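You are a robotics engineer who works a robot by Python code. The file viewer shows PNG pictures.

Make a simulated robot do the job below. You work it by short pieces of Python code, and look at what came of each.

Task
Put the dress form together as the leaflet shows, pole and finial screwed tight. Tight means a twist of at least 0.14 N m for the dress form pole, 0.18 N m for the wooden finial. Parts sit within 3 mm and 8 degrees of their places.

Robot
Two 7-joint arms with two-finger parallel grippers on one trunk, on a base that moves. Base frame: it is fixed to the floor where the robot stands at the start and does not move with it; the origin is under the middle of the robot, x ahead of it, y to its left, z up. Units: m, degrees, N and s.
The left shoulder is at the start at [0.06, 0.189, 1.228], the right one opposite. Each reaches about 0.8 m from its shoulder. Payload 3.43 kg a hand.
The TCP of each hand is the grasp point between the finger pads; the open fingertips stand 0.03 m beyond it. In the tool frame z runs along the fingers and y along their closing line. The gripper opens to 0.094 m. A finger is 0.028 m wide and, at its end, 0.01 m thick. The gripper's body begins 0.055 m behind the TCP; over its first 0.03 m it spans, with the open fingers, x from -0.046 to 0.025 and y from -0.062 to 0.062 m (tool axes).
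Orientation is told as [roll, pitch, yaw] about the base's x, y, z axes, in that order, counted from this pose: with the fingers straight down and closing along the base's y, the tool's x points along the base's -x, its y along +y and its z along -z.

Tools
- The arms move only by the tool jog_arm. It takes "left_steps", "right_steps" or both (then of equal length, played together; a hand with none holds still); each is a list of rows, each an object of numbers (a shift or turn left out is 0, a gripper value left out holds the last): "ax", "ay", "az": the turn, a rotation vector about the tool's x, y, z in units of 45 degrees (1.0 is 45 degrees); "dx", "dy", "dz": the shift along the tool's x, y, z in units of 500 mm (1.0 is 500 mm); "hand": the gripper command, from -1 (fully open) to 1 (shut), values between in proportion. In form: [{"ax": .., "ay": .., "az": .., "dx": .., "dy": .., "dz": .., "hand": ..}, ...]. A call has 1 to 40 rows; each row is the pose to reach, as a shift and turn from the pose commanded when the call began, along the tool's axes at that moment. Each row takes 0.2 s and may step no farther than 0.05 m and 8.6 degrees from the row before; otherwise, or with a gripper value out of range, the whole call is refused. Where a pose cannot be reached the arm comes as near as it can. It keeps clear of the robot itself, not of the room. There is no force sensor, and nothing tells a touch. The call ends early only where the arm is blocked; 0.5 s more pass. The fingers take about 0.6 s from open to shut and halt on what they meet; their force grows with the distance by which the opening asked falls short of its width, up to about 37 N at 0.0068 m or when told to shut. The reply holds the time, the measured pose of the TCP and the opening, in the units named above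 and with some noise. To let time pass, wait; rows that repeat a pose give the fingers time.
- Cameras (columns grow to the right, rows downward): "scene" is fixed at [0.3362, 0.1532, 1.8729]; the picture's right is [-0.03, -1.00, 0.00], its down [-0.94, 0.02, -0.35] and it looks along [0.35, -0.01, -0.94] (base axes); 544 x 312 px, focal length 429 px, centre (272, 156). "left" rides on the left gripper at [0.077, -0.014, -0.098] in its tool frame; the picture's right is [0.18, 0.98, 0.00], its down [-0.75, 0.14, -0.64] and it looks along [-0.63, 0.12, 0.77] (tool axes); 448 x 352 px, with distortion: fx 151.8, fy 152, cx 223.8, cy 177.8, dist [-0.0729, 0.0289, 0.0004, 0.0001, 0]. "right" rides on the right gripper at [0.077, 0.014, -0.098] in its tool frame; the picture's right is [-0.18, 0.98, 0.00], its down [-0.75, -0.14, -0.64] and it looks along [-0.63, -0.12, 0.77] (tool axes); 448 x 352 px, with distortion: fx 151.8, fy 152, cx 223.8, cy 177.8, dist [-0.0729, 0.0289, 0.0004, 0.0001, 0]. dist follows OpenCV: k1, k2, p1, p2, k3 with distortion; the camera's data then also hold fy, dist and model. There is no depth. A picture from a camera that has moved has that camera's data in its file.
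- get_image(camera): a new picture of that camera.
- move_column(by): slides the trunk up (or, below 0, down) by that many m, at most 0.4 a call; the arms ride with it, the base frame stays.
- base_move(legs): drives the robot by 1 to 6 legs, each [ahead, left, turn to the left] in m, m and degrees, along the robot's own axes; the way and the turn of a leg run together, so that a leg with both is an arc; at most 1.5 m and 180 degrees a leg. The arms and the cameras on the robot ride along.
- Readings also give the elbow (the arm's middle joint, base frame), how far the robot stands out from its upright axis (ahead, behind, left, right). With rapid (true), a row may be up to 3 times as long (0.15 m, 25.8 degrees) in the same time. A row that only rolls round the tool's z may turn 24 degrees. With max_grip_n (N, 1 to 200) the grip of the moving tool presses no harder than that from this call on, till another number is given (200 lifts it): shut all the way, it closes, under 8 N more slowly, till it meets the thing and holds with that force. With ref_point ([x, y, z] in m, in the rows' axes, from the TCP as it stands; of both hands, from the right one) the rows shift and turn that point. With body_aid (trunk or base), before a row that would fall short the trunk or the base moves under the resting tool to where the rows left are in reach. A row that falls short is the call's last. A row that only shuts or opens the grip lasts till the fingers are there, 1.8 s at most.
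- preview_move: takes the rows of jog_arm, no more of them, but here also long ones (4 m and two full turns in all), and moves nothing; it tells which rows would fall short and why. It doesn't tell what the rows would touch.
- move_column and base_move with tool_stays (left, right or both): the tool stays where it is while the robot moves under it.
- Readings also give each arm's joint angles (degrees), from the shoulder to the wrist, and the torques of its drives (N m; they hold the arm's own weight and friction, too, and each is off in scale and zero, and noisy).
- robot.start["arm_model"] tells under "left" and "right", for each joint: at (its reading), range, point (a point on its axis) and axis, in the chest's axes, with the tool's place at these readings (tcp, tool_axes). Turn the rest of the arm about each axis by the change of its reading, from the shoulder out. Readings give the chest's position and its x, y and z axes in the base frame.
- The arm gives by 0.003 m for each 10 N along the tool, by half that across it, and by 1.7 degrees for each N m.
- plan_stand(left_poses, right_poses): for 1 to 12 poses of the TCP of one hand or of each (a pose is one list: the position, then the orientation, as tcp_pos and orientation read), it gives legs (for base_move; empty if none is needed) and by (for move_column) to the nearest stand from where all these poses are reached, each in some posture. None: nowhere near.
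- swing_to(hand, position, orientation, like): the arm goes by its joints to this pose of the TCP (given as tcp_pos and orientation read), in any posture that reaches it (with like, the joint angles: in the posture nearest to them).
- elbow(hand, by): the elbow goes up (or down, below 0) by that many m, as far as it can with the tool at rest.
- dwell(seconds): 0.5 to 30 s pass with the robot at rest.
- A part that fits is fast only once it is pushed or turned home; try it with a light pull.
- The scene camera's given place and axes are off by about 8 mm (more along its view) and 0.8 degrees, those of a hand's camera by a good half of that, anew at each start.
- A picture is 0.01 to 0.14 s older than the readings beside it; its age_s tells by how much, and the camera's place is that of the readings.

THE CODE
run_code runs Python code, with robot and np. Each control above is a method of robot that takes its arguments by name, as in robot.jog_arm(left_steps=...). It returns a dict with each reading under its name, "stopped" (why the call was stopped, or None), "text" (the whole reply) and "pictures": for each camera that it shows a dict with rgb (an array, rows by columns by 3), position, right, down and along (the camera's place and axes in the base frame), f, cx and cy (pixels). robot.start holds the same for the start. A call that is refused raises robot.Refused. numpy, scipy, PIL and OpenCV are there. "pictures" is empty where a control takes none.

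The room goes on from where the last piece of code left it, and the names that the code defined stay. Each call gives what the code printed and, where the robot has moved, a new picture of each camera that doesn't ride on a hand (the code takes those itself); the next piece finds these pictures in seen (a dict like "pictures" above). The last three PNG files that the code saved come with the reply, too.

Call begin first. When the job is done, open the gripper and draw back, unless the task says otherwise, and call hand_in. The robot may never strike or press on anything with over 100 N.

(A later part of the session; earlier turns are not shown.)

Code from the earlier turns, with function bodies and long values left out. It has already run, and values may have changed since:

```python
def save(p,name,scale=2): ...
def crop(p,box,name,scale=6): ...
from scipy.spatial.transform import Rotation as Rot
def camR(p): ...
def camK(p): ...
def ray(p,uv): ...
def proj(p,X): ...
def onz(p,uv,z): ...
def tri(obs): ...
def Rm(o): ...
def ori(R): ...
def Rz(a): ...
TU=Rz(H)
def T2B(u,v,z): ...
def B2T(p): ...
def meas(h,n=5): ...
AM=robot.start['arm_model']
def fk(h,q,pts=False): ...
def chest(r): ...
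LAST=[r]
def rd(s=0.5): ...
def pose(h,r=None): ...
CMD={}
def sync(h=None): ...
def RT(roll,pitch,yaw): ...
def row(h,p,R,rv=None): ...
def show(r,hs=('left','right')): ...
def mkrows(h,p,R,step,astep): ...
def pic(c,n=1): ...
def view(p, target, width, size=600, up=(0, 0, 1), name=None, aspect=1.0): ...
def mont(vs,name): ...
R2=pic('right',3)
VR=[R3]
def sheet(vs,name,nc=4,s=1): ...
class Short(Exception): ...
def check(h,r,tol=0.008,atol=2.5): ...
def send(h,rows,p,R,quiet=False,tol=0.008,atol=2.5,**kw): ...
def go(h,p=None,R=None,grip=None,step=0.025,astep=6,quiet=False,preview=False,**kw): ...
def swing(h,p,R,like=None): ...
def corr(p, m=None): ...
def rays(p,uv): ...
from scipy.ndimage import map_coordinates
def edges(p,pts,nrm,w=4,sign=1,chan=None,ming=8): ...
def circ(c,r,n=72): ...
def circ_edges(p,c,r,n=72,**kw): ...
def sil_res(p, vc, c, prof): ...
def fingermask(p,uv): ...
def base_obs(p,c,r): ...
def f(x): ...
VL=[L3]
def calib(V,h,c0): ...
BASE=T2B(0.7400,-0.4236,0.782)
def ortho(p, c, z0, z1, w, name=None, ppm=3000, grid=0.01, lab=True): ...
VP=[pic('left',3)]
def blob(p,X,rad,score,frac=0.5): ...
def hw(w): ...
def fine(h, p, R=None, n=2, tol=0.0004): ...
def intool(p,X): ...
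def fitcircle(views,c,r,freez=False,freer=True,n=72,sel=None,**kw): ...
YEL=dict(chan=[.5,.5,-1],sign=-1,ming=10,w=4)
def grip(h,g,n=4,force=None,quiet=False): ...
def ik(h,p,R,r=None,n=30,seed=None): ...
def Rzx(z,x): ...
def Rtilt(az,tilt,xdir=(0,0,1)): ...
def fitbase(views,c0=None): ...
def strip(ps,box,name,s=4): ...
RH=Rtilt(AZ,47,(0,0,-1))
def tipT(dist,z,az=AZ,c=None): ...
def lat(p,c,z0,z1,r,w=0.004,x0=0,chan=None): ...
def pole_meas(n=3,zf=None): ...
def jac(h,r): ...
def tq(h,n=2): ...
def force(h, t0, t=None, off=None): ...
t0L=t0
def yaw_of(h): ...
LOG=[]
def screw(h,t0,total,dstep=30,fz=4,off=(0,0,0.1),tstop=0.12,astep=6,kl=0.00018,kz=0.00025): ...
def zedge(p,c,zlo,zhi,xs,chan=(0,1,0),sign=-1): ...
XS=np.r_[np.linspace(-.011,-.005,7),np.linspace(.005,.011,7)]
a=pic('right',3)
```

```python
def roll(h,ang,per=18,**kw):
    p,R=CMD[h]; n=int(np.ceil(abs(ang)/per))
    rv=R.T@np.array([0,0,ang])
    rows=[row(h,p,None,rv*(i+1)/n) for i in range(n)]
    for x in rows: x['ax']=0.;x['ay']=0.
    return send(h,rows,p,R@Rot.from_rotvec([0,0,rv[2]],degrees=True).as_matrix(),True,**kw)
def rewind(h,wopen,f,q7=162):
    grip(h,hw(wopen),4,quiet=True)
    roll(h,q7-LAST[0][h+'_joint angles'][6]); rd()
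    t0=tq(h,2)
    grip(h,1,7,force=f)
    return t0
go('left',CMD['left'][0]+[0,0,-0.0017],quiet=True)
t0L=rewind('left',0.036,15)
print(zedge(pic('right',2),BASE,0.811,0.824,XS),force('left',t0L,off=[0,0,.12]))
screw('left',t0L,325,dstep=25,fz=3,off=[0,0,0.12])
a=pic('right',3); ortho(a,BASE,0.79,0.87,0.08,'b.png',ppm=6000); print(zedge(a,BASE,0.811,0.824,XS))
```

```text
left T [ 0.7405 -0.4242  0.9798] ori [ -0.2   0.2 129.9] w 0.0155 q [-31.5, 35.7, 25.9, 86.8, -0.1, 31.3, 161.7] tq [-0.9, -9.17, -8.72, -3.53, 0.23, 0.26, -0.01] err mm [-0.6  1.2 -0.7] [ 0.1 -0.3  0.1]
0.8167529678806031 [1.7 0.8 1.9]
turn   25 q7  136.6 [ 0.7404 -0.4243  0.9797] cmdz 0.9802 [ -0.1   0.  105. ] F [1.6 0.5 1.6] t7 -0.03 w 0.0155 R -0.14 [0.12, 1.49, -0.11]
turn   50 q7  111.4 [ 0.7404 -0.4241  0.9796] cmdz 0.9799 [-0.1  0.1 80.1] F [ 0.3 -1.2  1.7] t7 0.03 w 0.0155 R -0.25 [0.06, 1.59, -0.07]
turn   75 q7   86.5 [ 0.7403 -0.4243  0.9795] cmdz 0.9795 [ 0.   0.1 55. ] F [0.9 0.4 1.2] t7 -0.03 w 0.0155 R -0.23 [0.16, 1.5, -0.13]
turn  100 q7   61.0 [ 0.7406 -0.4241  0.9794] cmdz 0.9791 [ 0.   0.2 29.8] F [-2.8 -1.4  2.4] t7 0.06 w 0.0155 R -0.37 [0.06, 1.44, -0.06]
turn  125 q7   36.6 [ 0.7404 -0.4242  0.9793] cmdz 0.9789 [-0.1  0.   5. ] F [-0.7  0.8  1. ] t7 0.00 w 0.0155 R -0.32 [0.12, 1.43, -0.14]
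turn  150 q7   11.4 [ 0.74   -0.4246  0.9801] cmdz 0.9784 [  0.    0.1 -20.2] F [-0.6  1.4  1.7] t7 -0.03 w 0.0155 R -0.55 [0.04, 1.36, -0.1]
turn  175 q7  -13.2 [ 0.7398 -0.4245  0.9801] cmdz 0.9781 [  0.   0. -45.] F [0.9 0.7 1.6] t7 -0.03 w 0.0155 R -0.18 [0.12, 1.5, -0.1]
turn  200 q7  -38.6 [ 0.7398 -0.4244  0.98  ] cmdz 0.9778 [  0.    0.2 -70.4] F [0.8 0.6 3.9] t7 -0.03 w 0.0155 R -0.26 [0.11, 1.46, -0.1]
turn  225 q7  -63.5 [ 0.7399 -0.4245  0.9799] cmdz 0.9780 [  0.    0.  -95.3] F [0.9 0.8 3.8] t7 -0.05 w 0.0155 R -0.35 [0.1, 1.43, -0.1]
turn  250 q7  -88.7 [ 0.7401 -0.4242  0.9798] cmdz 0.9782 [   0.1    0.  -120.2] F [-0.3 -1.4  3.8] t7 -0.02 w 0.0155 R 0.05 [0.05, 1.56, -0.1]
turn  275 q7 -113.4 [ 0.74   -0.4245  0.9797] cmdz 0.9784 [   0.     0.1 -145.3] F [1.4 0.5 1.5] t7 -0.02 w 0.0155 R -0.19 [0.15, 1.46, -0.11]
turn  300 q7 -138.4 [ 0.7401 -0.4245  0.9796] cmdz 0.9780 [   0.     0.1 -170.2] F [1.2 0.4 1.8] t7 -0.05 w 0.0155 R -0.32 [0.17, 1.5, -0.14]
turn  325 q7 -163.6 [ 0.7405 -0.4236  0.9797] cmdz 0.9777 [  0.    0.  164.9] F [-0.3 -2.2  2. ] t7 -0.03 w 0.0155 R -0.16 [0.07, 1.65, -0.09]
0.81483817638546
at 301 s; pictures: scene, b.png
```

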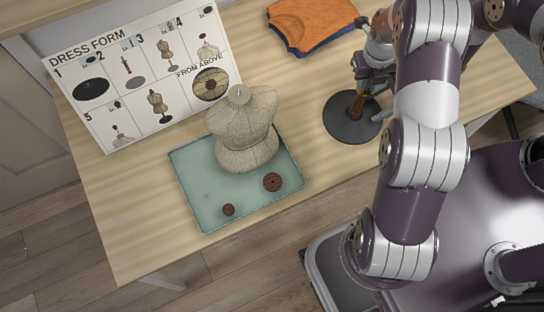

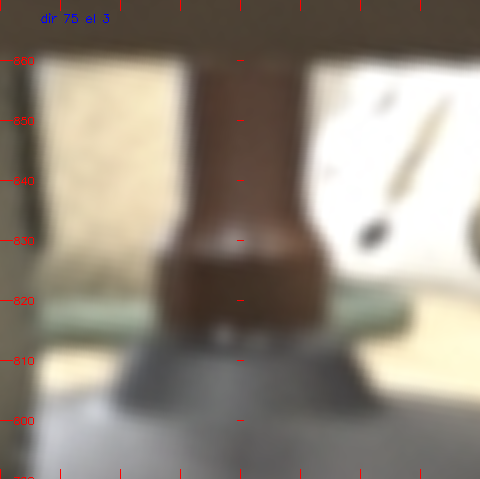

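```python
go('left',CMD['left'][0]+[0,0,0.0005],quiet=True)
t0L=rewind('left',0.036,15)
screw('left',t0L,325,dstep=15,fz=2.5,off=[0,0,0.12],tstop=0.1)
a=pic('right',3); ortho(a,BASE,0.79,0.87,0.08,'b.png',ppm=6000); print(zedge(a,BASE,0.811,0.824,XS))
```

```text
left T [ 0.7415 -0.4236  0.9788] ori [ -0.1   0.2 130.4] w 0.0155 q [-31.5, 35.9, 28.0, 84.9, 0.0, 31.0, 162.0] tq [0.52, -10.23, -10.18, -4.09, -0.24, 0.19, 0.02] err mm [-0.5  1.3  0.6] [ 0.  -0.2  0.1]
turn   15 q7  146.7 [ 0.7414 -0.426   0.9796] cmdz 0.9773 [  0.1   0.1 115.2] F [-0.6 -1.9  3.4] t7 -0.04 w 0.0155 R 0.04 [0.03, 1.64, -0.11]
turn   30 q7  132.0 [ 0.7412 -0.4261  0.9795] cmdz 0.9775 [  0.    0.2 100.6] F [-0.7 -2.2  1.3] t7 -0.02 w 0.0155 R 0.17 [0.09, 1.66, -0.12]
turn   45 q7  116.4 [ 0.7409 -0.4261  0.9795] cmdz 0.9772 [ 0.   0.2 85.1] F [-1.9 -1.8  1.1] t7 -0.06 w 0.0155 R -0.12 [0.0, 1.48, -0.12]
turn   60 q7  101.6 [ 0.739  -0.4255  0.9792] cmdz 0.9769 [ 0.1  0.3 70.3] F [-1.7 -1.3  1.2] t7 -0.05 w 0.0155 R -0.19 [0.0, 1.46, -0.12]
turn   75 q7   86.8 [ 0.7387 -0.4255  0.9792] cmdz 0.9766 [ 0.1  0.1 55.2] F [-0.9  0.8  3.7] t7 0.02 w 0.0155 R -0.45 [-0.06, 1.28, -0.13]
turn   90 q7   71.7 [ 0.7397 -0.4249  0.9788] cmdz 0.9769 [ 0.1  0.1 40.1] F [-0.9  0.8  3.7] t7 -0.05 w 0.0155 R -0.28 [-0.04, 1.31, -0.1]
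turn  105 q7   56.8 [ 0.7395 -0.4246  0.9788] cmdz 0.9772 [ 0.1  0.1 25.1] F [-0.9  0.6  1.1] t7 -0.04 w 0.0155 R -0.34 [0.0, 1.35, -0.11]
turn  120 q7   42.1 [ 0.7394 -0.4243  0.9787] cmdz 0.9768 [-0.   0.2 10.3] F [-1.1  1.3  3.6] t7 -0.04 w 0.0155 R -0.52 [-0.05, 1.21, -0.08]
turn  135 q7   27.0 [ 0.74   -0.4237  0.9793] cmdz 0.9771 [ 0.  -0.1 -4.8] F [0.4 1.5 1.5] t7 -0.05 w 0.0155 R -0.21 [0.13, 1.4, -0.13]
turn  150 q7   11.9 [ 0.7402 -0.4235  0.9792] cmdz 0.9768 [  0.1   0.  -19.9] F [-0.9  1.6  3.5] t7 -0.06 w 0.0155 R -0.55 [-0.02, 1.23, -0.08]
turn  165 q7   -2.8 [ 0.7401 -0.4232  0.9791] cmdz 0.9771 [  0.1   0.  -34.8] F [1.7 3.  1.4] t7 -0.01 w 0.0155 R -0.67 [0.12, 1.21, -0.12]
turn  180 q7  -17.9 [ 0.7395 -0.4232  0.9785] cmdz 0.9768 [  0.2   0.  -49.7] F [0.7 0.9 1.5] t7 -0.03 w 0.0155 R -0.3 [0.11, 1.37, -0.13]
turn  195 q7  -32.8 [ 0.7399 -0.4231  0.9784] cmdz 0.9766 [  0.    0.  -64.5] F [0.5 3.2 2.2] t7 -0.03 w 0.0155 R -0.71 [0.07, 1.16, -0.1]
turn  210 q7  -48.0 [ 0.7401 -0.4229  0.9784] cmdz 0.9765 [  0.    0.  -79.6] F [1.  1.1 3.6] t7 -0.02 w 0.0155 R -0.32 [0.09, 1.4, -0.1]
turn  225 q7  -62.9 [ 0.7409 -0.4233  0.9781] cmdz 0.9768 [  0.    0.  -94.5] F [1.6 0.7 1.8] t7 -0.03 w 0.0155 R -0.28 [0.11, 1.4, -0.12]
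turn  240 q7  -77.8 [ 0.7412 -0.4234  0.9781] cmdz 0.9766 [   0.1   -0.1 -109.3] F [2.8 0.2 1.8] t7 -0.01 w 0.0155 R -0.24 [0.21, 1.54, -0.1]
turn  255 q7  -92.8 [ 0.741  -0.4222  0.9787] cmdz 0.9764 [   0.     0.  -124.3] F [1.8 0.5 1.5] t7 -0.04 w 0.0155 R -0.29 [0.09, 1.39, -0.09]
turn  270 q7 -108.2 [ 0.7414 -0.4223  0.9787] cmdz 0.9762 [   0.     0.1 -139.5] F [ 0.4 -1.1  3.8] t7 -0.03 w 0.0155 R -0.05 [-0.06, 1.54, -0.04]
turn  285 q7 -123.5 [ 0.7413 -0.4241  0.9781] cmdz 0.9765 [   0.    -0.2 -154.7] F [ 0.1 -2.3  1.8] t7 -0.03 w 0.0155 R 0.07 [0.1, 1.66, -0.1]
turn  300 q7 -137.8 [ 0.7412 -0.4246  0.9781] cmdz 0.9763 [   0.     0.  -169.5] F [1.5 0.4 1.7] t7 -0.05 w 0.0155 R -0.41 [0.1, 1.45, -0.1]
turn  315 q7 -153.2 [ 0.7414 -0.4247  0.978 ] cmdz 0.9761 [  0.    0.  175.4] F [-0.1 -1.5  4. ] t7 -0.06 w 0.0155 R 0.07 [0.06, 1.58, -0.12]
turn  325 q7 -163.1 [ 0.7422 -0.4252  0.9781] cmdz 0.9765 [  0.1   0.  165.6] F [-0.3 -2.   1.7] t7 -0.05 w 0.0155 R 0.07 [0.06, 1.64, -0.1]
0.8118966014852125
at 331 s; pictures: scene, b.png
```

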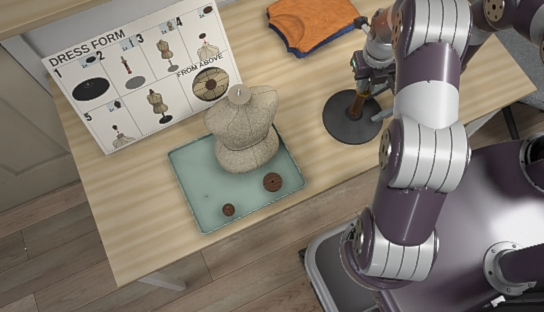

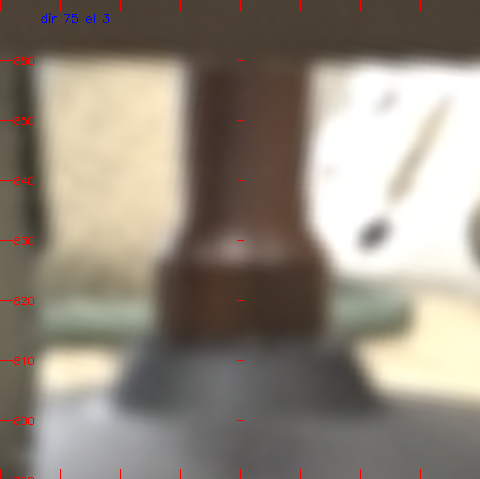

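```python
go('left',CMD['left'][0]+T2B(-0.0005,0.001,0.0005),quiet=True)
t0L=rewind('left',0.036,15); print(t0L)
screw('left',t0L,325,dstep=12,fz=2.5,off=[0,0,0.12],tstop=0.1)
a=pic('right',3); ortho(a,BASE,0.79,0.87,0.08,'b.png',ppm=6000); print(zedge(a,BASE,0.811,0.824,XS), tq('left',4))
```

```text
left T [ 0.7415 -0.423   0.979 ] ori [ -0.2  -0.1 130.7] w 0.0157 q [-31.4, 35.3, 29.7, 83.6, -0.1, 31.4, 162.4] tq [1.22, -10.53, -10.73, -5.54, -0.34, -0.39, 0.01] err mm [-0.5  0.4  2. ] [0.2 0.  0.1]
[  0.085 -10.18   -9.99   -4.52   -0.045  -0.08    0.01 ]
turn   12 q7  150.5 [ 0.7414 -0.4228  0.979 ] cmdz 0.9762 [  0.    0.  118.9] F [-1.  -0.7  4.1] t7 -0.01 w 0.0157 R 0.13 [-0.14, 1.59, -0.11]
turn   24 q7  138.4 [ 0.7415 -0.4227  0.9789] cmdz 0.9766 [  0.1  -0.1 106.8] F [-0.4 -1.5  1.4] t7 -0.04 w 0.0157 R 0.04 [0.07, 1.63, -0.1]
turn   36 q7  126.8 [ 0.7414 -0.4229  0.9789] cmdz 0.9763 [-0.1 -0.1 95. ] F [1.  0.5 1.6] t7 0.01 w 0.0157 R -0.34 [0.11, 1.48, -0.11]
turn   48 q7  114.3 [ 0.7416 -0.4228  0.9789] cmdz 0.9761 [ 0.   0.  82.8] F [ 0.  -1.8  1.9] t7 -0.03 w 0.0157 R 0.12 [0.0, 1.63, -0.09]
turn   60 q7  102.5 [ 0.7415 -0.423   0.9788] cmdz 0.9760 [-0.1 -0.1 70.7] F [0.7 0.4 4.1] t7 -0.03 w 0.0157 R -0.49 [-0.05, 1.4, -0.1]
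turn   72 q7   90.4 [ 0.7416 -0.4228  0.9788] cmdz 0.9764 [-0.1  0.  58.7] F [ 0.3 -1.9  1.6] t7 -0.03 w 0.0157 R 0.14 [0.01, 1.63, -0.1]
turn   84 q7   78.6 [ 0.7416 -0.423   0.9787] cmdz 0.9761 [-0.1 -0.2 46.9] F [1.1 0.1 1.8] t7 0.00 w 0.0157 R -0.29 [0.09, 1.48, -0.11]
turn   96 q7   66.3 [ 0.742  -0.4231  0.9787] cmdz 0.9760 [ 0.2  0.  34.7] F [-1.6 -0.9  1.6] t7 -0.04 w 0.0157 R -0.43 [-0.06, 1.52, -0.09]
turn  108 q7   54.6 [ 0.7417 -0.4232  0.9787] cmdz 0.9757 [ 0.1 -0.1 22.7] F [0.9 0.5 1.7] t7 -0.06 w 0.0157 R -0.12 [0.15, 1.47, -0.1]
turn  120 q7   42.6 [ 0.7418 -0.4232  0.9786] cmdz 0.9755 [-0.1 -0.1 10.8] F [0.8 0.2 3.6] t7 0.03 w 0.0157 R -0.5 [0.12, 1.47, -0.1]
turn  132 q7   30.1 [ 0.7419 -0.423   0.9786] cmdz 0.9758 [-0.1 -0.1 -1.4] F [-0.3 -1.7  1.8] t7 0.01 w 0.0157 R 0.17 [0.06, 1.62, -0.11]
turn  144 q7   18.4 [ 0.7418 -0.4231  0.9785] cmdz 0.9756 [ -0.1   0.  -13.1] F [-0.2 -0.9  4.1] t7 0.03 w 0.0157 R -0.06 [-0.03, 1.56, -0.1]
turn  156 q7    6.4 [ 0.7418 -0.4233  0.9785] cmdz 0.9760 [  0.   -0.1 -25.3] F [ 0.7 -0.4  1.6] t7 0.04 w 0.0157 R -0.24 [0.1, 1.54, -0.09]
turn  168 q7   -5.6 [ 0.7406 -0.4233  0.9766] cmdz 0.9758 [ -0.1  -0.  -37.3] F [-0.6  1.4  1.9] t7 -0.02 w 0.0157 R -0.46 [-0.05, 1.28, -0.06]
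turn  180 q7  -17.7 [ 0.7405 -0.4233  0.9766] cmdz 0.9757 [  0.1   0.  -49.3] F [0.8 0.6 1.7] t7 -0.04 w 0.0157 R -0.1 [0.09, 1.46, -0.1]
turn  192 q7  -30.1 [ 0.7404 -0.423   0.9766] cmdz 0.9755 [  0.    0.  -61.3] F [-0.2 -2.2  1.5] t7 -0.05 w 0.0157 R 0.07 [0.04, 1.61, -0.11]
turn  204 q7  -41.9 [ 0.7404 -0.4231  0.9765] cmdz 0.9752 [  0.   -0.1 -73.2] F [-0.3 -2.   1.6] t7 0.00 w 0.0157 R 0.1 [0.03, 1.65, -0.1]
turn  216 q7  -53.9 [ 0.7404 -0.4232  0.9765] cmdz 0.9750 [ -0.   -0.1 -85.3] F [ 0.2 -0.6  3.8] t7 -0.03 w 0.0157 R -0.12 [-0.03, 1.53, -0.13]
turn  228 q7  -65.9 [ 0.7404 -0.4234  0.9764] cmdz 0.9753 [ -0.1   0.  -97.4] F [-1.2  0.9  2.1] t7 -0.02 w 0.0157 R -0.53 [0.01, 1.33, -0.1]
turn  240 q7  -77.8 [ 0.7402 -0.4234  0.9764] cmdz 0.9752 [   0.     0.  -109.5] F [0.7 0.7 1.7] t7 -0.04 w 0.0157 R -0.22 [0.1, 1.47, -0.12]
turn  252 q7  -89.6 [ 0.7401 -0.4233  0.9764] cmdz 0.9750 [   0.     0.  -121.3] F [0.9 0.6 1.6] t7 -0.05 w 0.0157 R -0.08 [0.17, 1.49, -0.14]
turn  264 q7 -101.6 [ 0.7402 -0.4234  0.9763] cmdz 0.9748 [  -0.1    0.  -133.4] F [-0.8  1.8  4.1] t7 -0.04 w 0.0157 R -0.5 [-0.04, 1.26, -0.13]
turn  276 q7 -114.0 [ 0.7402 -0.4231  0.9763] cmdz 0.9752 [  -0.1   -0.1 -145.4] F [-0.8 -2.1  0.9] t7 0.05 w 0.0157 R 0.11 [0.11, 1.55, -0.13]
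turn  288 q7 -125.6 [ 0.7401 -0.4232  0.9762] cmdz 0.9748 [   0.    -0.1 -157.1] F [-0.8  1.5  3.3] t7 -0.02 w 0.0157 R -0.01 [-0.15, 1.29, -0.13]
turn  300 q7 -137.5 [ 0.7401 -0.4232  0.9762] cmdz 0.9750 [  -0.1   -0.1 -169.1] F [-0.4  1.5  0.5] t7 0.03 w 0.0157 R 0.11 [-0.11, 1.32, -0.14]
turn  312 q7 -149.6 [ 0.7406 -0.4241  0.9782] cmdz 0.9745 [  0.   -0.1 178.8] F [-0.  -0.6  1.1] t7 0.03 w 0.0157 R 0.01 [0.13, 1.55, -0.16]
turn  324 q7 -161.7 [ 0.7407 -0.4239  0.9782] cmdz 0.9741 [  0.   -0.1 167. ] F [-2.1 -1.   3.6] t7 -0.02 w 0.0157 R -0.09 [-0.11, 1.48, -0.11]
turn  325 q7 -162.7 [ 0.7407 -0.4239  0.9782] cmdz 0.9744 [  0.   -0.1 165.9] F [-1.1 -1.   3.7] t7 -0.04 w 0.0157 R 0.05 [-0.06, 1.53, -0.12]
0.8111167645771536 [ 0.945  -8.9325 -8.805  -3.975  -0.2925 -0.135  -0.0125]
at 368 s; pictures: scene, b.png
```

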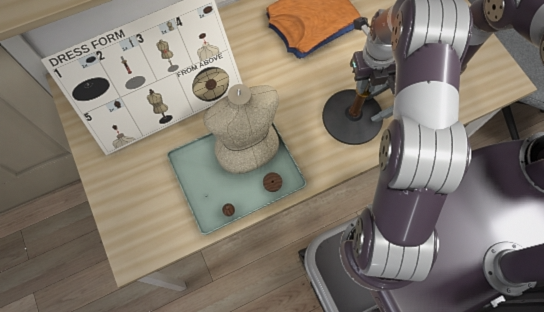

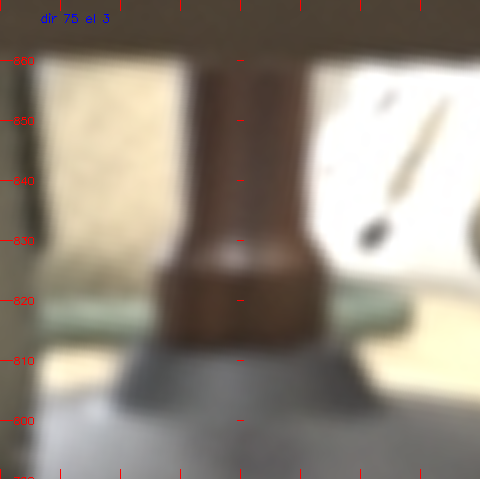

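```python
go('left',CMD['left'][0]+T2B(-0.0002,0.0,0.0008),quiet=True)
t0L=rewind('left',0.036,15); print(t0L)
screw('left',t0L,325,dstep=12,fz=2.5,off=[0,0,0.12],tstop=0.1)
a=pic('right',3); ortho(a,BASE,0.79,0.87,0.08,'b.png',ppm=6000); print(zedge(a,BASE,0.808,0.824,XS), tq('left',4))
```

```text
left T [ 0.7398 -0.4243  0.9764] ori [ -0.1   0.1 130.5] w 0.0158 q [-31.5, 34.9, 30.7, 83.1, -0.2, 31.1, 162.5] tq [-1.0, -9.33, -9.16, -3.86, 0.26, 0.16, 0.0] err mm [-1.2  0.7  1.2] [ 0.  -0.1  0.2]
[  0.085 -10.11   -9.91   -4.445  -0.02   -0.045   0.   ]
turn   12 q7  150.4 [ 0.7398 -0.4243  0.9763] cmdz 0.9749 [ -0.1   0.  118.6] F [1.4 0.6 1.1] t7 -0.01 w 0.0158 R -0.24 [0.08, 1.44, -0.11]
turn   24 q7  138.0 [ 0.7398 -0.4236  0.9761] cmdz 0.9746 [ -0.1   0.  106.5] F [ 0.5 -0.5  1.8] t7 -0.04 w 0.0158 R 0.07 [0.0, 1.54, -0.09]
turn   36 q7  125.7 [ 0.7398 -0.4235  0.976 ] cmdz 0.9744 [ 0.   0.1 94.3] F [-0.2 -2.1  1.7] t7 -0.05 w 0.0158 R 0.16 [0.02, 1.68, -0.11]
turn   48 q7  113.7 [ 0.7397 -0.4236  0.976 ] cmdz 0.9742 [ 0.   0.1 82.3] F [ 0.4 -0.5  3.6] t7 -0.02 w 0.0158 R -0.15 [-0.04, 1.57, -0.04]
turn   60 q7  101.7 [ 0.7396 -0.4237  0.976 ] cmdz 0.9745 [-0.   0.1 70.2] F [1.6 0.8 1.1] t7 -0.05 w 0.0158 R 0.09 [0.08, 1.53, -0.14]
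turn   72 q7   90.0 [ 0.7396 -0.4237  0.9759] cmdz 0.9741 [-0.   0.1 58.6] F [0.8 0.5 1. ] t7 0.02 w 0.0158 R 0.16 [0.03, 1.55, -0.15]
turn   84 q7   77.8 [ 0.7399 -0.4236  0.9759] cmdz 0.9737 [ 0.   0.  46.5] F [-1.4 -0.7  3.1] t7 -0.05 w 0.0158 R -0.05 [-0.11, 1.45, -0.14]
turn   96 q7   65.8 [ 0.7397 -0.4237  0.9758] cmdz 0.9739 [ 0.1  0.1 34.4] F [-0.7  1.4  3.7] t7 -0.02 w 0.0158 R -0.09 [-0.17, 1.34, -0.16]
turn  108 q7   53.5 [ 0.7397 -0.4235  0.9758] cmdz 0.9742 [ 0.   0.1 22.2] F [-0.8 -1.2  4.2] t7 -0.05 w 0.0158 R 0.09 [-0.01, 1.56, -0.13]
turn  120 q7   42.1 [ 0.7395 -0.4236  0.9757] cmdz 0.9746 [-0.   0.1 10.4] F [0.4 0.1 1.2] t7 -0.05 w 0.0159 R -0.24 [0.06, 1.44, -0.11]
turn  132 q7   30.2 [ 0.7396 -0.4235  0.9757] cmdz 0.9743 [-0.   0.1 -1.5] F [-1.   0.9  1.4] t7 -0.10 w 0.0159 R -0.3 [0.0, 1.36, -0.1]
turn  144 q7   18.2 [ 0.7395 -0.4235  0.9756] cmdz 0.9740 [  0.1   0.  -13.6] F [0.2 0.8 1.2] t7 -0.08 w 0.0159 R -0.16 [0.03, 1.44, -0.08]
turn  156 q7    6.3 [ 0.7412 -0.4231  0.9758] cmdz 0.9737 [  0.    0.2 -25.4] F [0.2 0.2 1.2] t7 -0.08 w 0.0159 R -0.22 [0.05, 1.45, -0.13]
turn  168 q7   -5.6 [ 0.7412 -0.4231  0.9756] cmdz 0.9734 [  0.    0.2 -37.3] F [0.1 0.  1.1] t7 -0.09 w 0.0159 R -0.33 [0.08, 1.43, -0.12]
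turn  180 q7  -18.1 [ 0.7416 -0.4232  0.9754] cmdz 0.9730 [ -0.   -0.1 -49.4] F [-0.7 -1.2  3.1] t7 -0.04 w 0.0157 R -0.21 [0.05, 1.54, -0.1]
turn  192 q7  -29.9 [ 0.7405 -0.4237  0.9744] cmdz 0.9732 [  0.   -0.2 -61.4] F [ 0.1 -0.3  1.4] t7 -0.02 w 0.0159 R -0.23 [0.07, 1.5, -0.15]
turn  204 q7  -41.9 [ 0.7404 -0.4234  0.9743] cmdz 0.9729 [  0.    0.1 -73.6] F [ 0.1 -0.2  1.4] t7 -0.12 w 0.0154 R -0.2 [0.11, 1.49, -0.16]
torque
0.8120151146410878 [-0.315  -9.3975 -9.23   -4.     -0.045   0.0425 -0.075 ]
at 395 s; pictures: scene, b.png
```

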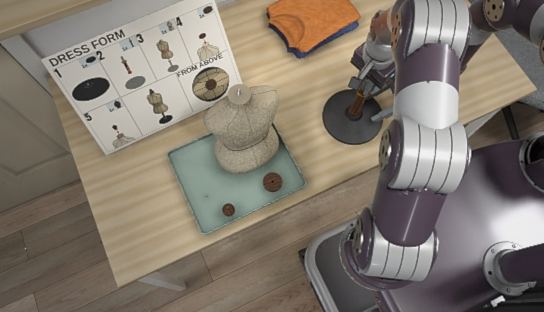

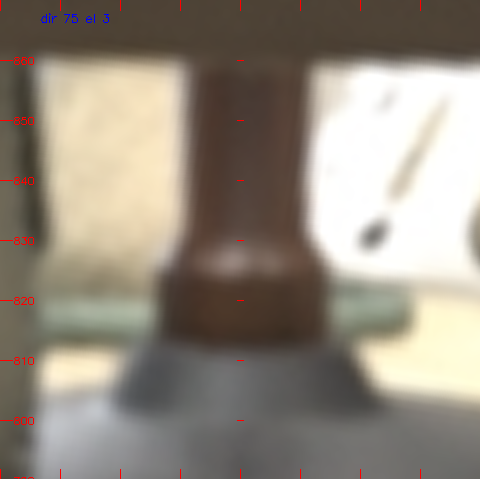

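```python
grip('left',1,3,force=26)
screw('left',t0L,24,dstep=4,fz=2.5,off=[0,0,0.12],tstop=0.25)
print(tq('left',3))
```

```text
left T [ 0.7405 -0.4235  0.9743] ori [  0.    0.2 -73.6] w 0.0154 q [-31.4, 35.2, 30.9, 82.5, 0.0, 31.5, -41.9] tq [-0.33, -9.76, -10.13, -5.19, 0.04, -0.36, 0.01] err mm [-1.   1.5  1.4] [0.2 0.1 0.1]
turn    4 q7  -45.8 [ 0.7404 -0.4234  0.9743] cmdz 0.9725 [  0.    0.1 -77.5] F [0.1 0.1 1.4] t7 -0.17 w 0.0154 R -0.22 [0.1, 1.41, -0.11]
turn    8 q7  -49.6 [ 0.7404 -0.4234  0.9743] cmdz 0.9723 [  0.    0.1 -81.5] F [ 0.4 -0.2  1.6] t7 -0.18 w 0.0154 R -0.1 [0.12, 1.48, -0.16]
turn   12 q7  -53.6 [ 0.7404 -0.4236  0.9742] cmdz 0.9720 [  0.    0.1 -85.5] F [ 0.8 -0.1  2.9] t7 -0.15 w 0.0155 R -0.3 [0.05, 1.4, -0.11]
turn   16 q7  -57.2 [ 0.7404 -0.4237  0.9742] cmdz 0.9721 [  0.1   0.1 -89.3] F [ 1.  -0.   1.4] t7 -0.06 w 0.0155 R -0.2 [0.06, 1.46, -0.12]
turn   20 q7  -61.4 [ 0.7404 -0.4237  0.9741] cmdz 0.9719 [  0.    0.2 -93.4] F [1.3 0.6 3.4] t7 -0.11 w 0.0155 R 0.17 [-0.08, 1.46, -0.14]
turn   24 q7  -65.4 [ 0.7406 -0.424   0.974 ] cmdz 0.9721 [ -0.2   0.3 -97.5] F [-1.   0.2  4.7] t7 -0.16 w 0.0155 R -0.36 [-0.12, 1.38, -0.07]
[-0.4133 -8.86   -8.76   -4.1367 -0.1033 -0.2833 -0.13  ]
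at 400 s; pictures: scene
```

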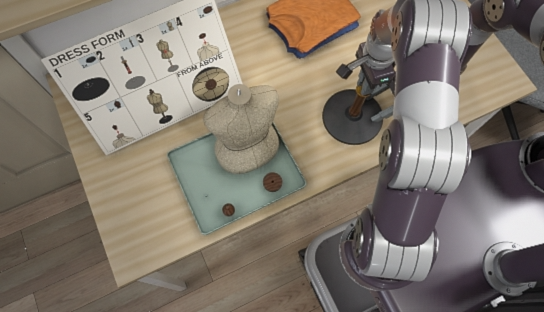

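```python
grip('left',1,3,force=200)
pa=pic('right',4)
screw('left',t0L,40,dstep=4,fz=2.5,off=[0,0,0.12],tstop=0.33)
print(tq('left',3))
pb=pic('right',4)
mont([ortho(v,BASE,0.79,0.87,0.08,ppm=6000) for v in (pa,pb)],'b.png')
```

```text
left T [ 0.7405 -0.4238  0.974 ] ori [ -0.1   0.2 -97.6] w 0.0154 q [-31.5, 35.2, 30.9, 82.5, -0.3, 31.4, -65.7] tq [0.36, -8.5, -8.3, -3.45, -0.25, 0.08, 0.0] err mm [-1.4  0.9  1.9] [0.2 0.2 0.1]
turn    4 q7  -69.4 [ 0.7405 -0.4239  0.974 ] cmdz 0.9724 [   0.     0.1 -101.5] F [-0.1 -0.9  3.9] t7 -0.21 w 0.0154 R -0.07 [0.0, 1.57, -0.13]
turn    8 q7  -72.8 [ 0.7404 -0.424   0.974 ] cmdz 0.9728 [   0.1    0.2 -105. ] F [ 0.6 -0.1  1.5] t7 -0.15 w 0.0154 R 0.07 [0.0, 1.55, -0.14]
turn   12 q7  -76.8 [ 0.7404 -0.424   0.974 ] cmdz 0.9725 [  -0.1    0.3 -109. ] F [ 0.5 -0.8  1.4] t7 -0.30 w 0.0155 R -0.15 [0.06, 1.45, -0.14]
turn   16 q7  -81.5 [ 0.7412 -0.4257  0.9753] cmdz 0.9723 [   0.     0.  -113.2] F [ 0.9 -0.2  1.2] t7 -0.23 w 0.0154 R 0.04 [0.1, 1.49, -0.16]
turn   20 q7  -85.4 [ 0.7413 -0.426   0.9752] cmdz 0.9719 [  -0.1    0.  -117.2] F [-2.6 -1.9  3.9] t7 -0.19 w 0.0154 R -0.28 [-0.1, 1.38, -0.09]
turn   24 q7  -88.9 [ 0.7408 -0.4247  0.975 ] cmdz 0.9723 [  -0.2    0.2 -121.1] F [-1.6  0.1  1.3] t7 -0.22 w 0.0155 R -0.3 [-0.06, 1.36, -0.12]
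turn   28 q7  -92.9 [ 0.7406 -0.4249  0.975 ] cmdz 0.9720 [  -0.1    0.2 -125.1] F [-3.  -2.2  0.7] t7 -0.24 w 0.0155 R -0.49 [-0.13, 1.39, -0.11]
turn   32 q7  -97.6 [ 0.7404 -0.425   0.975 ] cmdz 0.9715 [   0.     0.  -129.3] F [-2.6 -1.4  2.9] t7 -0.24 w 0.015 R -0.37 [-0.21, 1.38, -0.11]
turn   36 q7 -101.2 [ 0.7402 -0.4249  0.975 ] cmdz 0.9716 [   0.     0.  -133.1] F [-1.1 -0.3  3.7] t7 -0.21 w 0.0156 R -0.26 [-0.03, 1.37, -0.09]
turn   40 q7 -105.3 [ 0.7395 -0.4252  0.9738] cmdz 0.9719 [  -0.1    0.1 -137.5] F [-1.2 -0.2  3.7] t7 -0.19 w 0.0157 R -0.21 [-0.03, 1.4, -0.12]
[-0.3933 -9.17   -9.1267 -4.42   -0.1767 -0.3167 -0.1667]
at 408 s; pictures: scene, b.png
```

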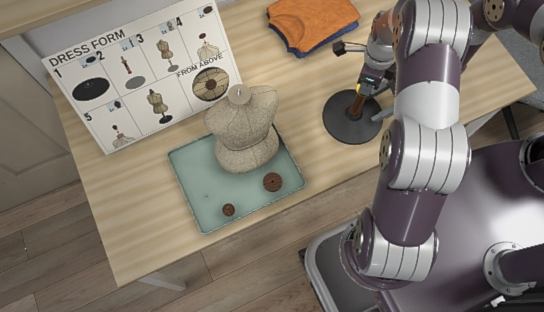

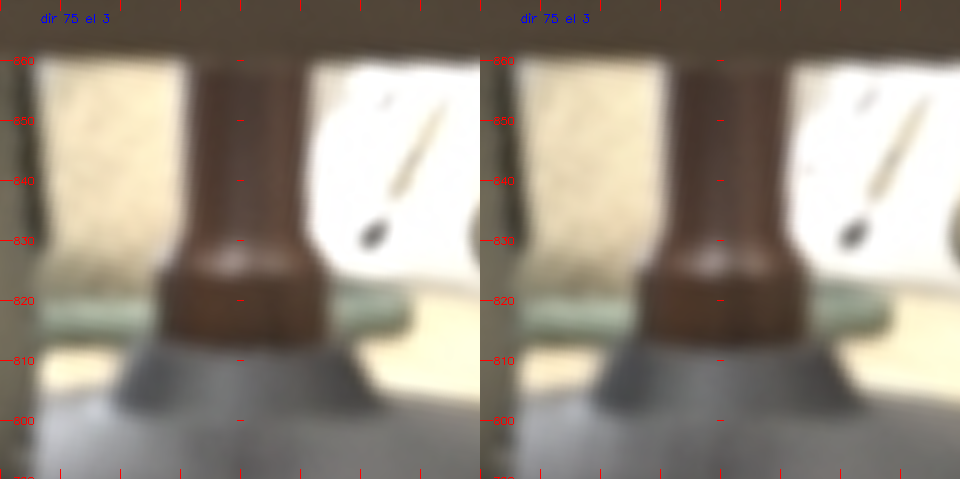

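```python
grip('left',hw(0.06),5)
go('left',CMD['left'][0]+[0,0,0.03],step=0.01)
roll('left',-ori(TU.T@CMD['left'][1])[2])
go('right',tipT(0.05,0.82)-0.03*RH[:,2],RH,step=0.005)
go('right',tipT(0.13,0.87)-0.03*RH[:,2],RH,step=0.015); rd()
PV=[pic('left',3)]
roll('left',90); rd(); PV.append(pic('left',3))
go('left',CMD['left'][0]+[0,0,0.04],RT(0,0,0),step=0.02); rd(); PV.append(pic('left',3))
for v in PV:
    c,rr,m,n=fitcircle([v],[BASE[0],BASE[1],0.9395],0.02,**YEL); print(B2T(c),rr,m,n)
c,rr,m,n=fitcircle(PV,[BASE[0],BASE[1],0.9395],0.02,freez=True,**YEL); print(B2T(c),rr,m,n)
fitbase(PV)
mont([ortho(v,BASE,0.78,1.02,0.08,ppm=3500) for v in PV+[pic('right',3)]],'b.png')
```

```text
left T [ 0.7406 -0.4253  0.9731] ori [  -0.2    0.2 -137.9] w 0.0602 q [-31.8, 35.4, 31.0, 82.5, -0.2, 31.1, -105.7] tq [0.0, -10.34, -9.92, -4.48, -0.03, -0.05, 0.01] err mm [0.3 1.  1.2] [ 0.3  0.1 -0.2]
left T [ 0.7384 -0.4273  1.0021] ori [  -0.2    0.2 -137.9] w 0.0602 q [-31.8, 31.7, 29.7, 84.1, -0.2, 34.5, -105.7] tq [0.25, -9.53, -10.28, -5.02, -0.02, 0.06, -0.01] err mm [-1.8 -1.   0.2] [ 0.3  0.1 -0.2]
right T [ 0.728  -0.4951  0.8417] ori [  0.  -47.   79.9] w 0.0598 q [10.7, 59.9, 41.4, 77.4, -92.1, -47.0, 1.6] tq [0.21, -12.17, -5.45, -1.21, -0.11, -1.1, -0.05] err mm [ 0.5 -0.6  1.2] [ 0.   0.  -0.1]
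right T [ 0.7169 -0.5739  0.8906] ori [  0.1 -47.   79.9] w 0.0598 q [24.2, 52.1, 38.1, 85.4, -108.2, -48.2, 5.5] tq [-0.22, -11.93, -5.94, -1.52, 0.01, -0.99, -0.02] err mm [ 3.2 -0.7  0.1] [-0.   0.1 -0. ]
left T [ 0.7401 -0.4258  1.0446] ori [ 0.1 -0.1 -0.2] w 0.0602 q [-31.7, 27.5, 27.8, 86.3, -0.2, 38.3, 31.9] tq [-0.23, -9.7, -10.31, -4.94, -0.05, 0.06, 0.02] err mm [-0.2  0.5  2.7] [ 0.1 -0.1 -0.2]
[ 0.7435 -0.4228  0.9395] 0.020756989374106423 0.17896120362154805 48
[ 0.7413 -0.4228  0.9395] 0.020074156663495827 0.16055354565574348 63
[ 0.7423 -0.4223  0.9395] 0.020664965303737022 0.09065991300909229 46
[ 0.7416 -0.4232  0.9415] 0.020095064596746943 0.34432421456417006 154
base left [ 0.7417 -0.4235  0.782 ] 57 0.04
base left [ 0.7415 -0.4243  0.782 ] 52 0.09
base left [ 0.7401 -0.4229  0.782 ] 59 0.05
at 423 s; pictures: scene, b.png
```

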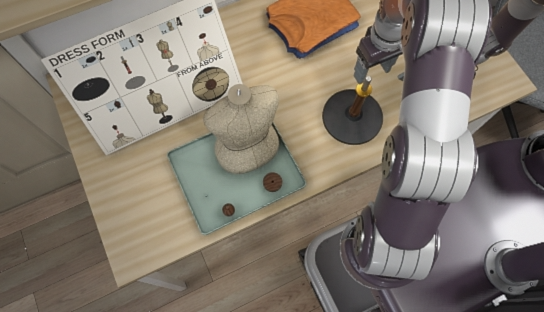

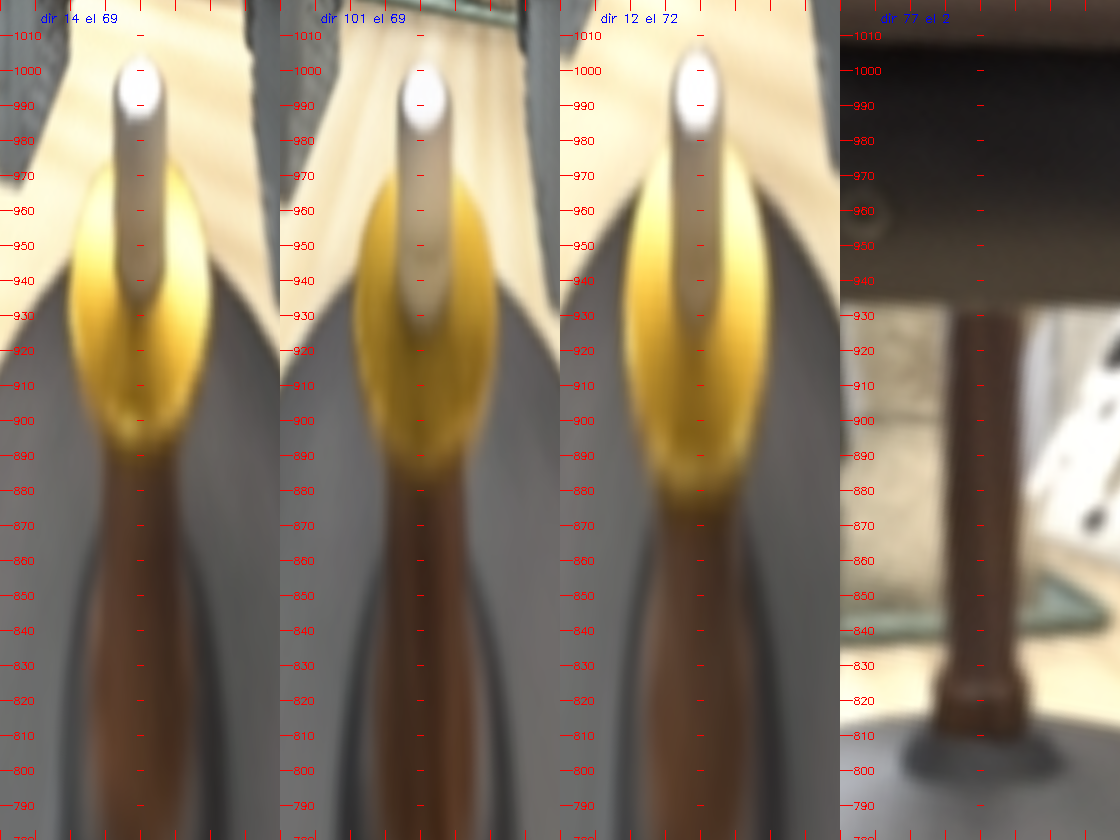

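```python
BASE=T2B(0.741,-0.4235,0.782)
go('left',T2B(0.66,-0.33,1.07),RT(0,0,0))
r=robot.move_column(by=0.13); rd(1); sync(); show(LAST[0])
go('left',T2B(0.73,-0.20,1.20),RT(0,0,60)); rd(); VN=[pic('left',3)]
go('left',T2B(0.76,-0.125,1.18),RT(0,0,0)); rd(); VN.append(pic('left',3))
go('left',T2B(0.78,-0.11,1.18),RT(0,0,-80)); rd(); VN.append(pic('left',3))
sheet(VN,'a.png',3,1.3)
TORSO=T2B(0.783,-0.117,0.785)
mont([ortho(v,TORSO,0.76,1.14,0.2,ppm=2000) for v in [VP[0],VR[3],R2,VL[1]]],'b.png')
```

```text
left T [ 0.6593 -0.3291  1.0702] ori [ 0.  -0.1  0.1] w 0.0602 q [-24.4, 4.6, 34.7, 111.6, -0.2, 28.9, 24.7] tq [-0.49, -5.98, -8.86, -4.5, -0.09, 0.06, 0.02] err mm [-0.7  0.9  0.2] [ 0.  -0.1  0.1]
left T [ 0.6592 -0.3286  1.2003] ori [0.  0.  0.1] w 0.0602 q [-24.4, 4.6, 34.0, 112.0, -0.2, 29.2, 24.8] tq [0.07, -6.22, -8.48, -4.23, -0.01, -0.02, 0.03] err mm [0. 0. 0.] [0. 0. 0.]
right T [ 0.7147 -0.5725  1.0209] ori [  0.  -47.   79.9] w 0.0598 q [24.2, 51.4, 38.7, 85.4, -108.4, -48.3, 5.8] tq [0.05, -12.24, -5.95, -1.45, 0.0, -1.02, -0.04] err mm [0. 0. 0.] [0. 0. 0.]
left T [ 0.7295 -0.1993  1.1999] ori [ 0.   0.  59.8] w 0.0602 q [0.7, 12.0, 31.3, 103.1, 0.1, 33.6, 59.2] tq [-0.27, -7.77, -9.04, -4.29, -0.11, -0.12, 0.02] err mm [-0.5  0.7 -0.1] [ 0.   0.  -0.2]
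left T [ 0.7588 -0.1246  1.181 ] ori [-0.  -0.2  0. ] w 0.0602 q [12.1, 20.2, 30.0, 94.9, 0.2, 34.7, -12.1] tq [0.47, -8.84, -9.33, -4.41, 0.03, -0.06, -0.01] err mm [-1.2  0.4  1. ] [ 0.1 -0.2  0. ]
left T [ 0.7794 -0.1101  1.1809] ori [ -0.1  -0.1 -79.8] w 0.0602 q [13.4, 24.3, 28.1, 89.7, 0.2, 37.9, -93.1] tq [-0.13, -9.17, -9.87, -4.83, -0.04, -0.04, 0.0] err mm [-0.6 -0.1  0.9] [-0.1  0.   0.2]
at 439 s; pictures: scene, a.png, b.png
```

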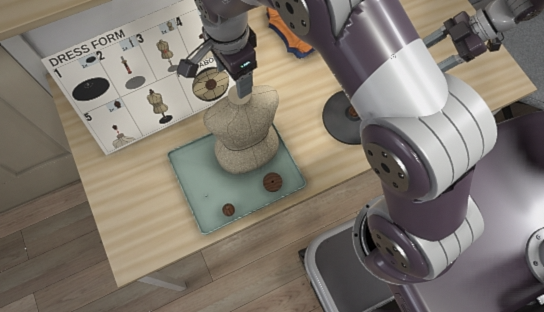

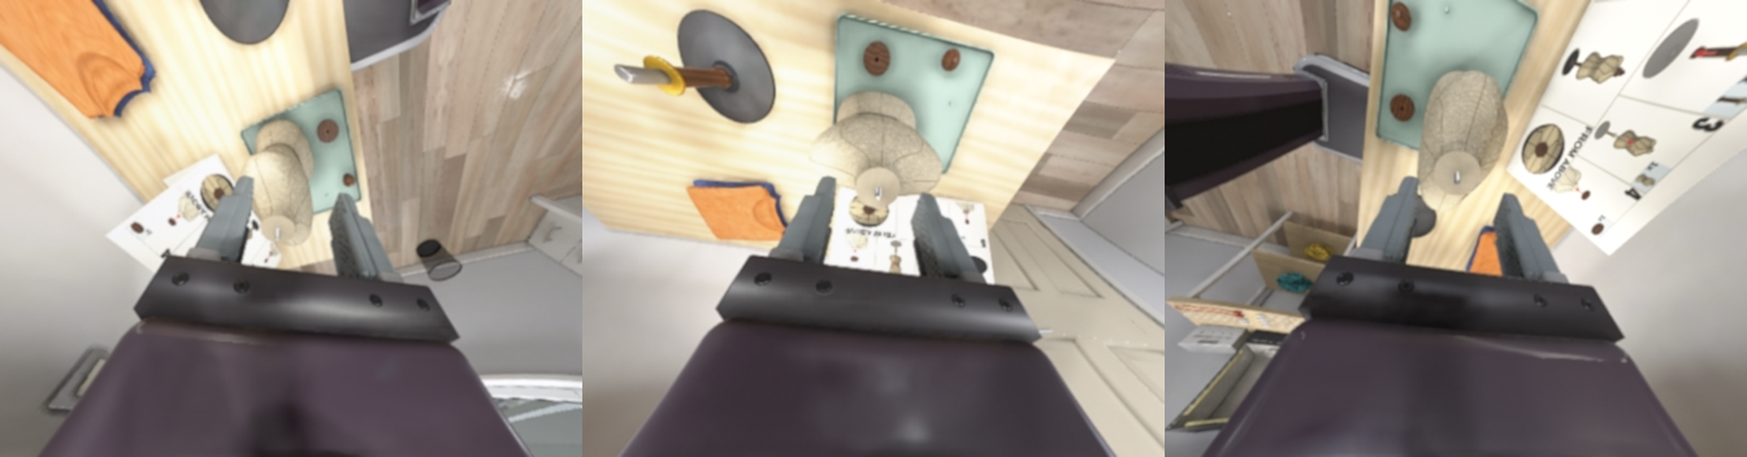

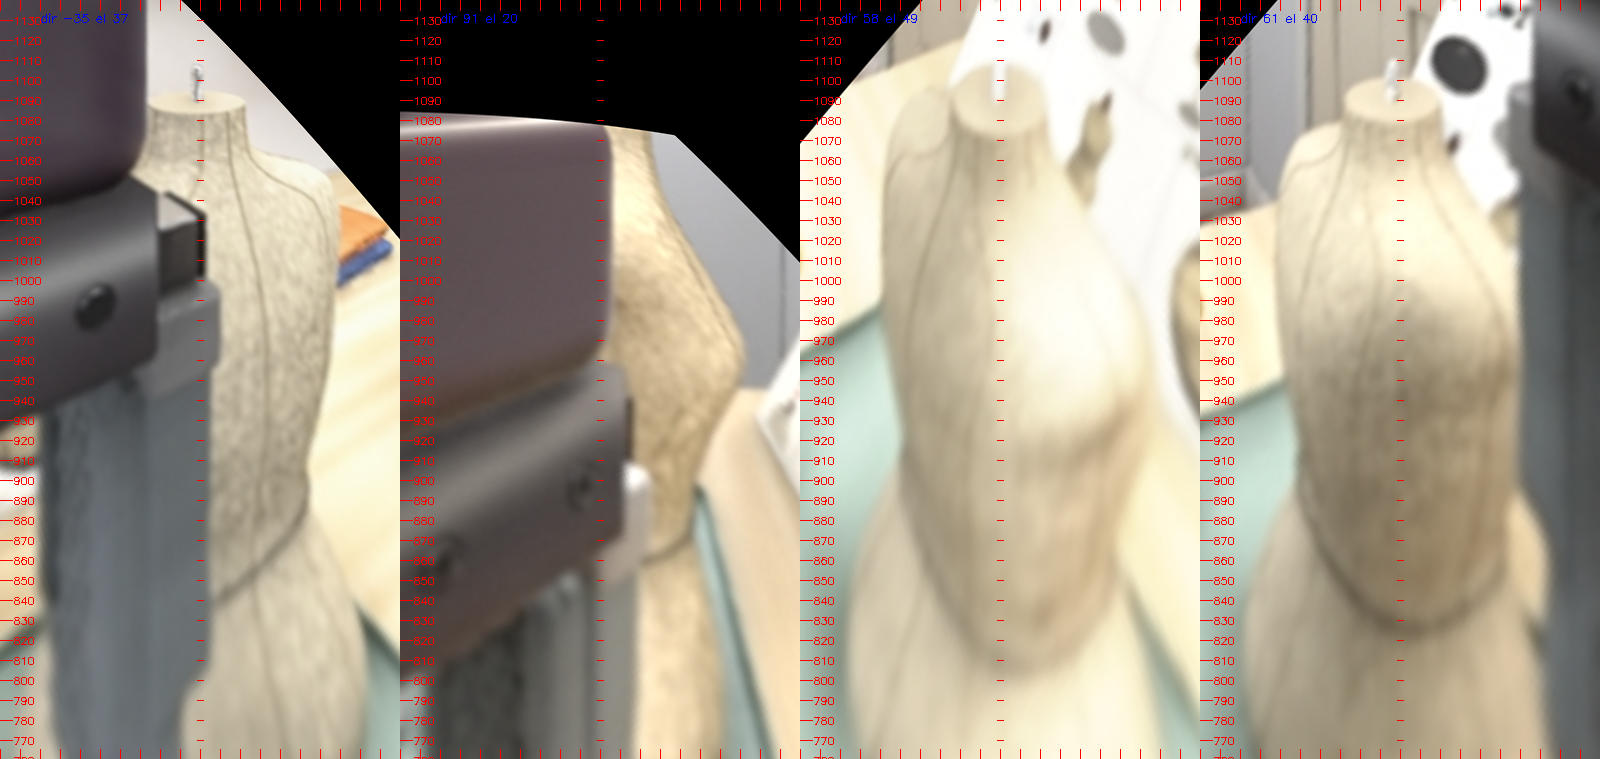

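```python
mont([view(corr(v),[TORSO[0],TORSO[1],1.089],0.10,500,up=-np.array(v['down'])) for v in VN],'a.png')
r=LAST[0]; r2=dict(r); r2['chest position']=np.array(r['chest position'])+[0,0,r['trunk travel left (down, up)'][1]]
print(r['trunk travel left (down, up)'],r2['chest position'])
def maxz(h,xy,r,yaw=0):
    c,C=chest(r); rg=np.array(AM[h]['range']); R=RT(0,0,yaw)
    from scipy.optimize import minimize
    def con(q):
        p,B=fk(h,q); p=c+C@p; return np.r_[(p[:2]-xy)*10,Rot.from_matrix(C@B@R.T).as_rotvec()]
    s=minimize(lambda q:-fk(h,q*100)[0][2],np.array([-30,20,10,95,0,50,30])/100.,bounds=rg/100,constraints=dict(type='eq',fun=lambda q:con(q*100)),method='SLSQP')
    return (c+C@fk(h,s.x*100)[0])[2],np.round(s.x*100)
print(maxz('left',BASE[:2],r2),maxz('right',BASE[:2],r2),maxz('left',TORSO[:2],r2))
```

```text
[-0.939, 0.051] [ 0.4543 -0.2249  1.415 ]
(np.float64(1.3502507389116623), array([-32.,  34., -12., 103.,   0.,  55.,  32.])) (np.float64(1.3673596657722689), array([-24.,  28., -12., 109.,  -0.,  55.,  24.])) (np.float64(1.3578903838303356), array([ 12.,  31., -12., 106.,   0.,  55., -12.]))
at 439 s; pictures: a.png
```

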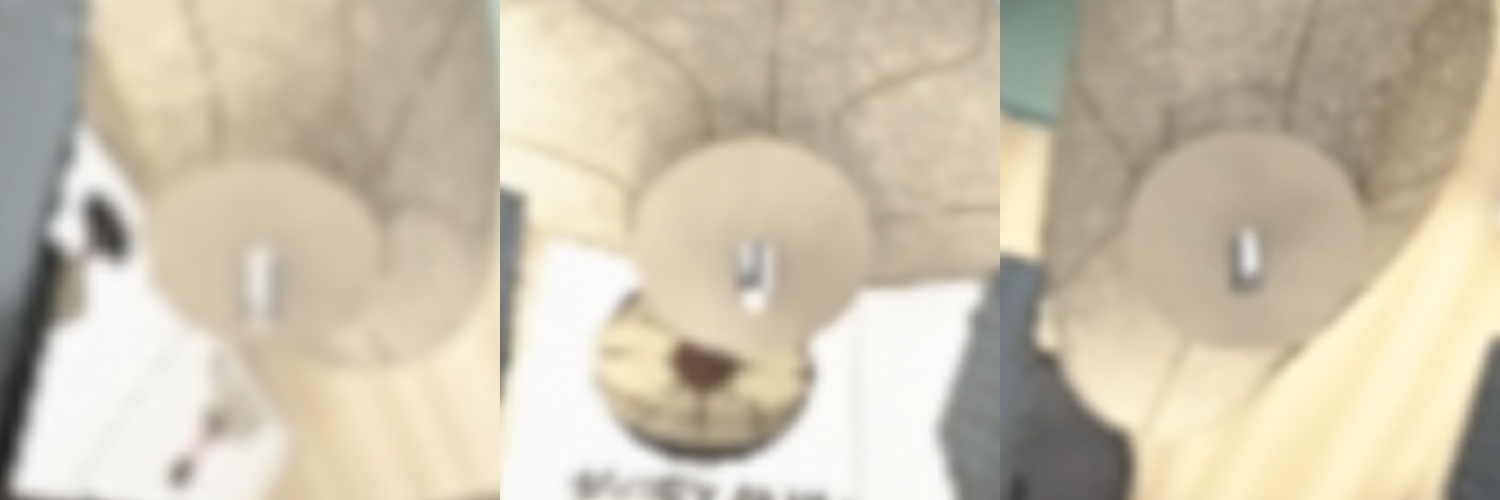

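```python
vs=[view(corr(v),[TORSO[0],TORSO[1],1.089],0.10,500,up=-np.array(v['down'])) for v in VN]
X,e=tri([(vs[0],(263,253)),(vs[1],(255,243)),(vs[2],(247,238))]); print(B2T(X),e)
c,rr,m,n=fitcircle(VN,X,0.024,freez=True,sign=0,ming=4,w=2.5); print(B2T(c),rr,m,n)
NECK=c.copy()
def camR_pose(az,dist,z,tilt=90,c=None):
    R=Rtilt(az,tilt,(0,0,-1)); return tipT(dist,z,az,c)-0.03*R[:,2],R
for az,dist,z,tilt in [(80,.13,1.02,85),(70,.10,0.98,90),(20,.10,0.98,90),(30,.10,0.98,90),(90,.10,0.98,90),(90,.10,1.0,80)]:
    p,R=camR_pose(az,dist,z,tilt); print(az,[np.round(q) for q in ik('right',p,R,r=r2,n=8)])
```

```text
[ 0.7814 -0.1155  1.0884] [array([-2.5, -1.3]), array([ 4.1, -0.1]), array([-1.8,  1.7])]
[ 0.7823 -0.1162  1.0905] 0.024157649314918414 0.40011797884584277 190
80 [array([  34.,   91.,   30.,   49., -115.,  -89.,    9.])]
70 [array([  33.,  102.,   30.,   46., -103.,  -90.,    2.])]
20 []
30 [array([   9.,  101.,   55.,   57.,  -44., -115.,  -22.])]
90 [array([  26.,  131.,    1.,   13., -112., -105.,   32.])]
90 [array([  26.,   96.,   30.,   33., -118.,  -90.,   20.])]
at 439 s; pictures: none, as the robot has not moved
```

```python
p,R=camR_pose(80,0.15,1.0,88)
go('right',p,R,preview=True); go('right',p,R,step=0.02,astep=5)
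grip('right',-1,4,quiet=True)
tp=np.r_[NECK[:2],1.15]
go('left',tp,RT(0,0,-90),grip=-1); rd(); a=pic('left',3)
tp[2]=1.101
go('left',tp,step=0.008); fine('left',tp,n=1); b=pic('left',3)
for v in (a,b):
    c,rr,m,n=fitcircle([v],NECK,0.024,sign=0,ming=4,w=2.5); print(B2T(c),rr,m,n,intool(v,c))
c,rr,m,n=fitcircle(VN+[a,b],NECK,0.024,freez=True,sign=0,ming=4,w=2.5); print(B2T(c),rr,m,n,intool(b,c))
rr_=pic('right',3)
sheet([b,rr_],'a.png',2,1.8)
mont([ortho(b,NECK,1.0,1.14,0.12,ppm=4000),ortho(rr_,NECK,1.0,1.14,0.12,ppm=4000)],'b.png')
```

```text
every row is in reach
right T [ 0.7116 -0.5998  1.001 ] ori [ -7.9 -88.1  88.1] w 0.0598 q [36.8, 89.0, 25.7, 55.4, -117.2, -92.7, 8.4] tq [0.24, -13.09, -4.79, -1.5, 0.23, -1.3, -0.06] err mm [ 1.8  1.  -0. ] [ 0.2 -0.2  0.2]
left T [ 0.7829 -0.1175  1.1506] ori [ -0.1   0.1 -90.1] w 0.0939 q [12.3, 27.7, 29.7, 88.4, -0.1, 34.2, -102.2] tq [-0.19, -9.2, -10.13, -5.06, -0.09, -0.04, 0.01] err mm [ 0.6 -1.3  0.6] [ 0.1  0.1 -0.1]
left T [ 0.782  -0.1178  1.1011] ori [ -0.3   0.1 -90. ] w 0.0939 q [12.3, 34.0, 32.1, 85.5, -0.1, 28.4, -102.0] tq [0.08, -10.22, -9.69, -3.82, -0.05, -0.11, 0.0] err mm [-0.3 -1.5  0.1] [-0.   0.3  0. ]
fine left T [ 0.7829 -0.117   1.1014] res mm [ 0.6 -0.7  0.4] ori [ -0.2   0.1 -90. ]
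[ 0.781  -0.1173  1.0905] 0.024176420360598756 0.14431541318172322 61 [-0.0001 -0.0017  0.0603]
[ 0.7815 -0.1155  1.0905] 0.023849975996019415 0.11939224167751536 69 [ 0.0014 -0.0013  0.0109]
[ 0.7817 -0.1161  1.0904] 0.023972347825997817 0.3923575223612711 316 [ 0.0009 -0.0012  0.0111]
at 447 s; pictures: scene, a.png, b.png
```

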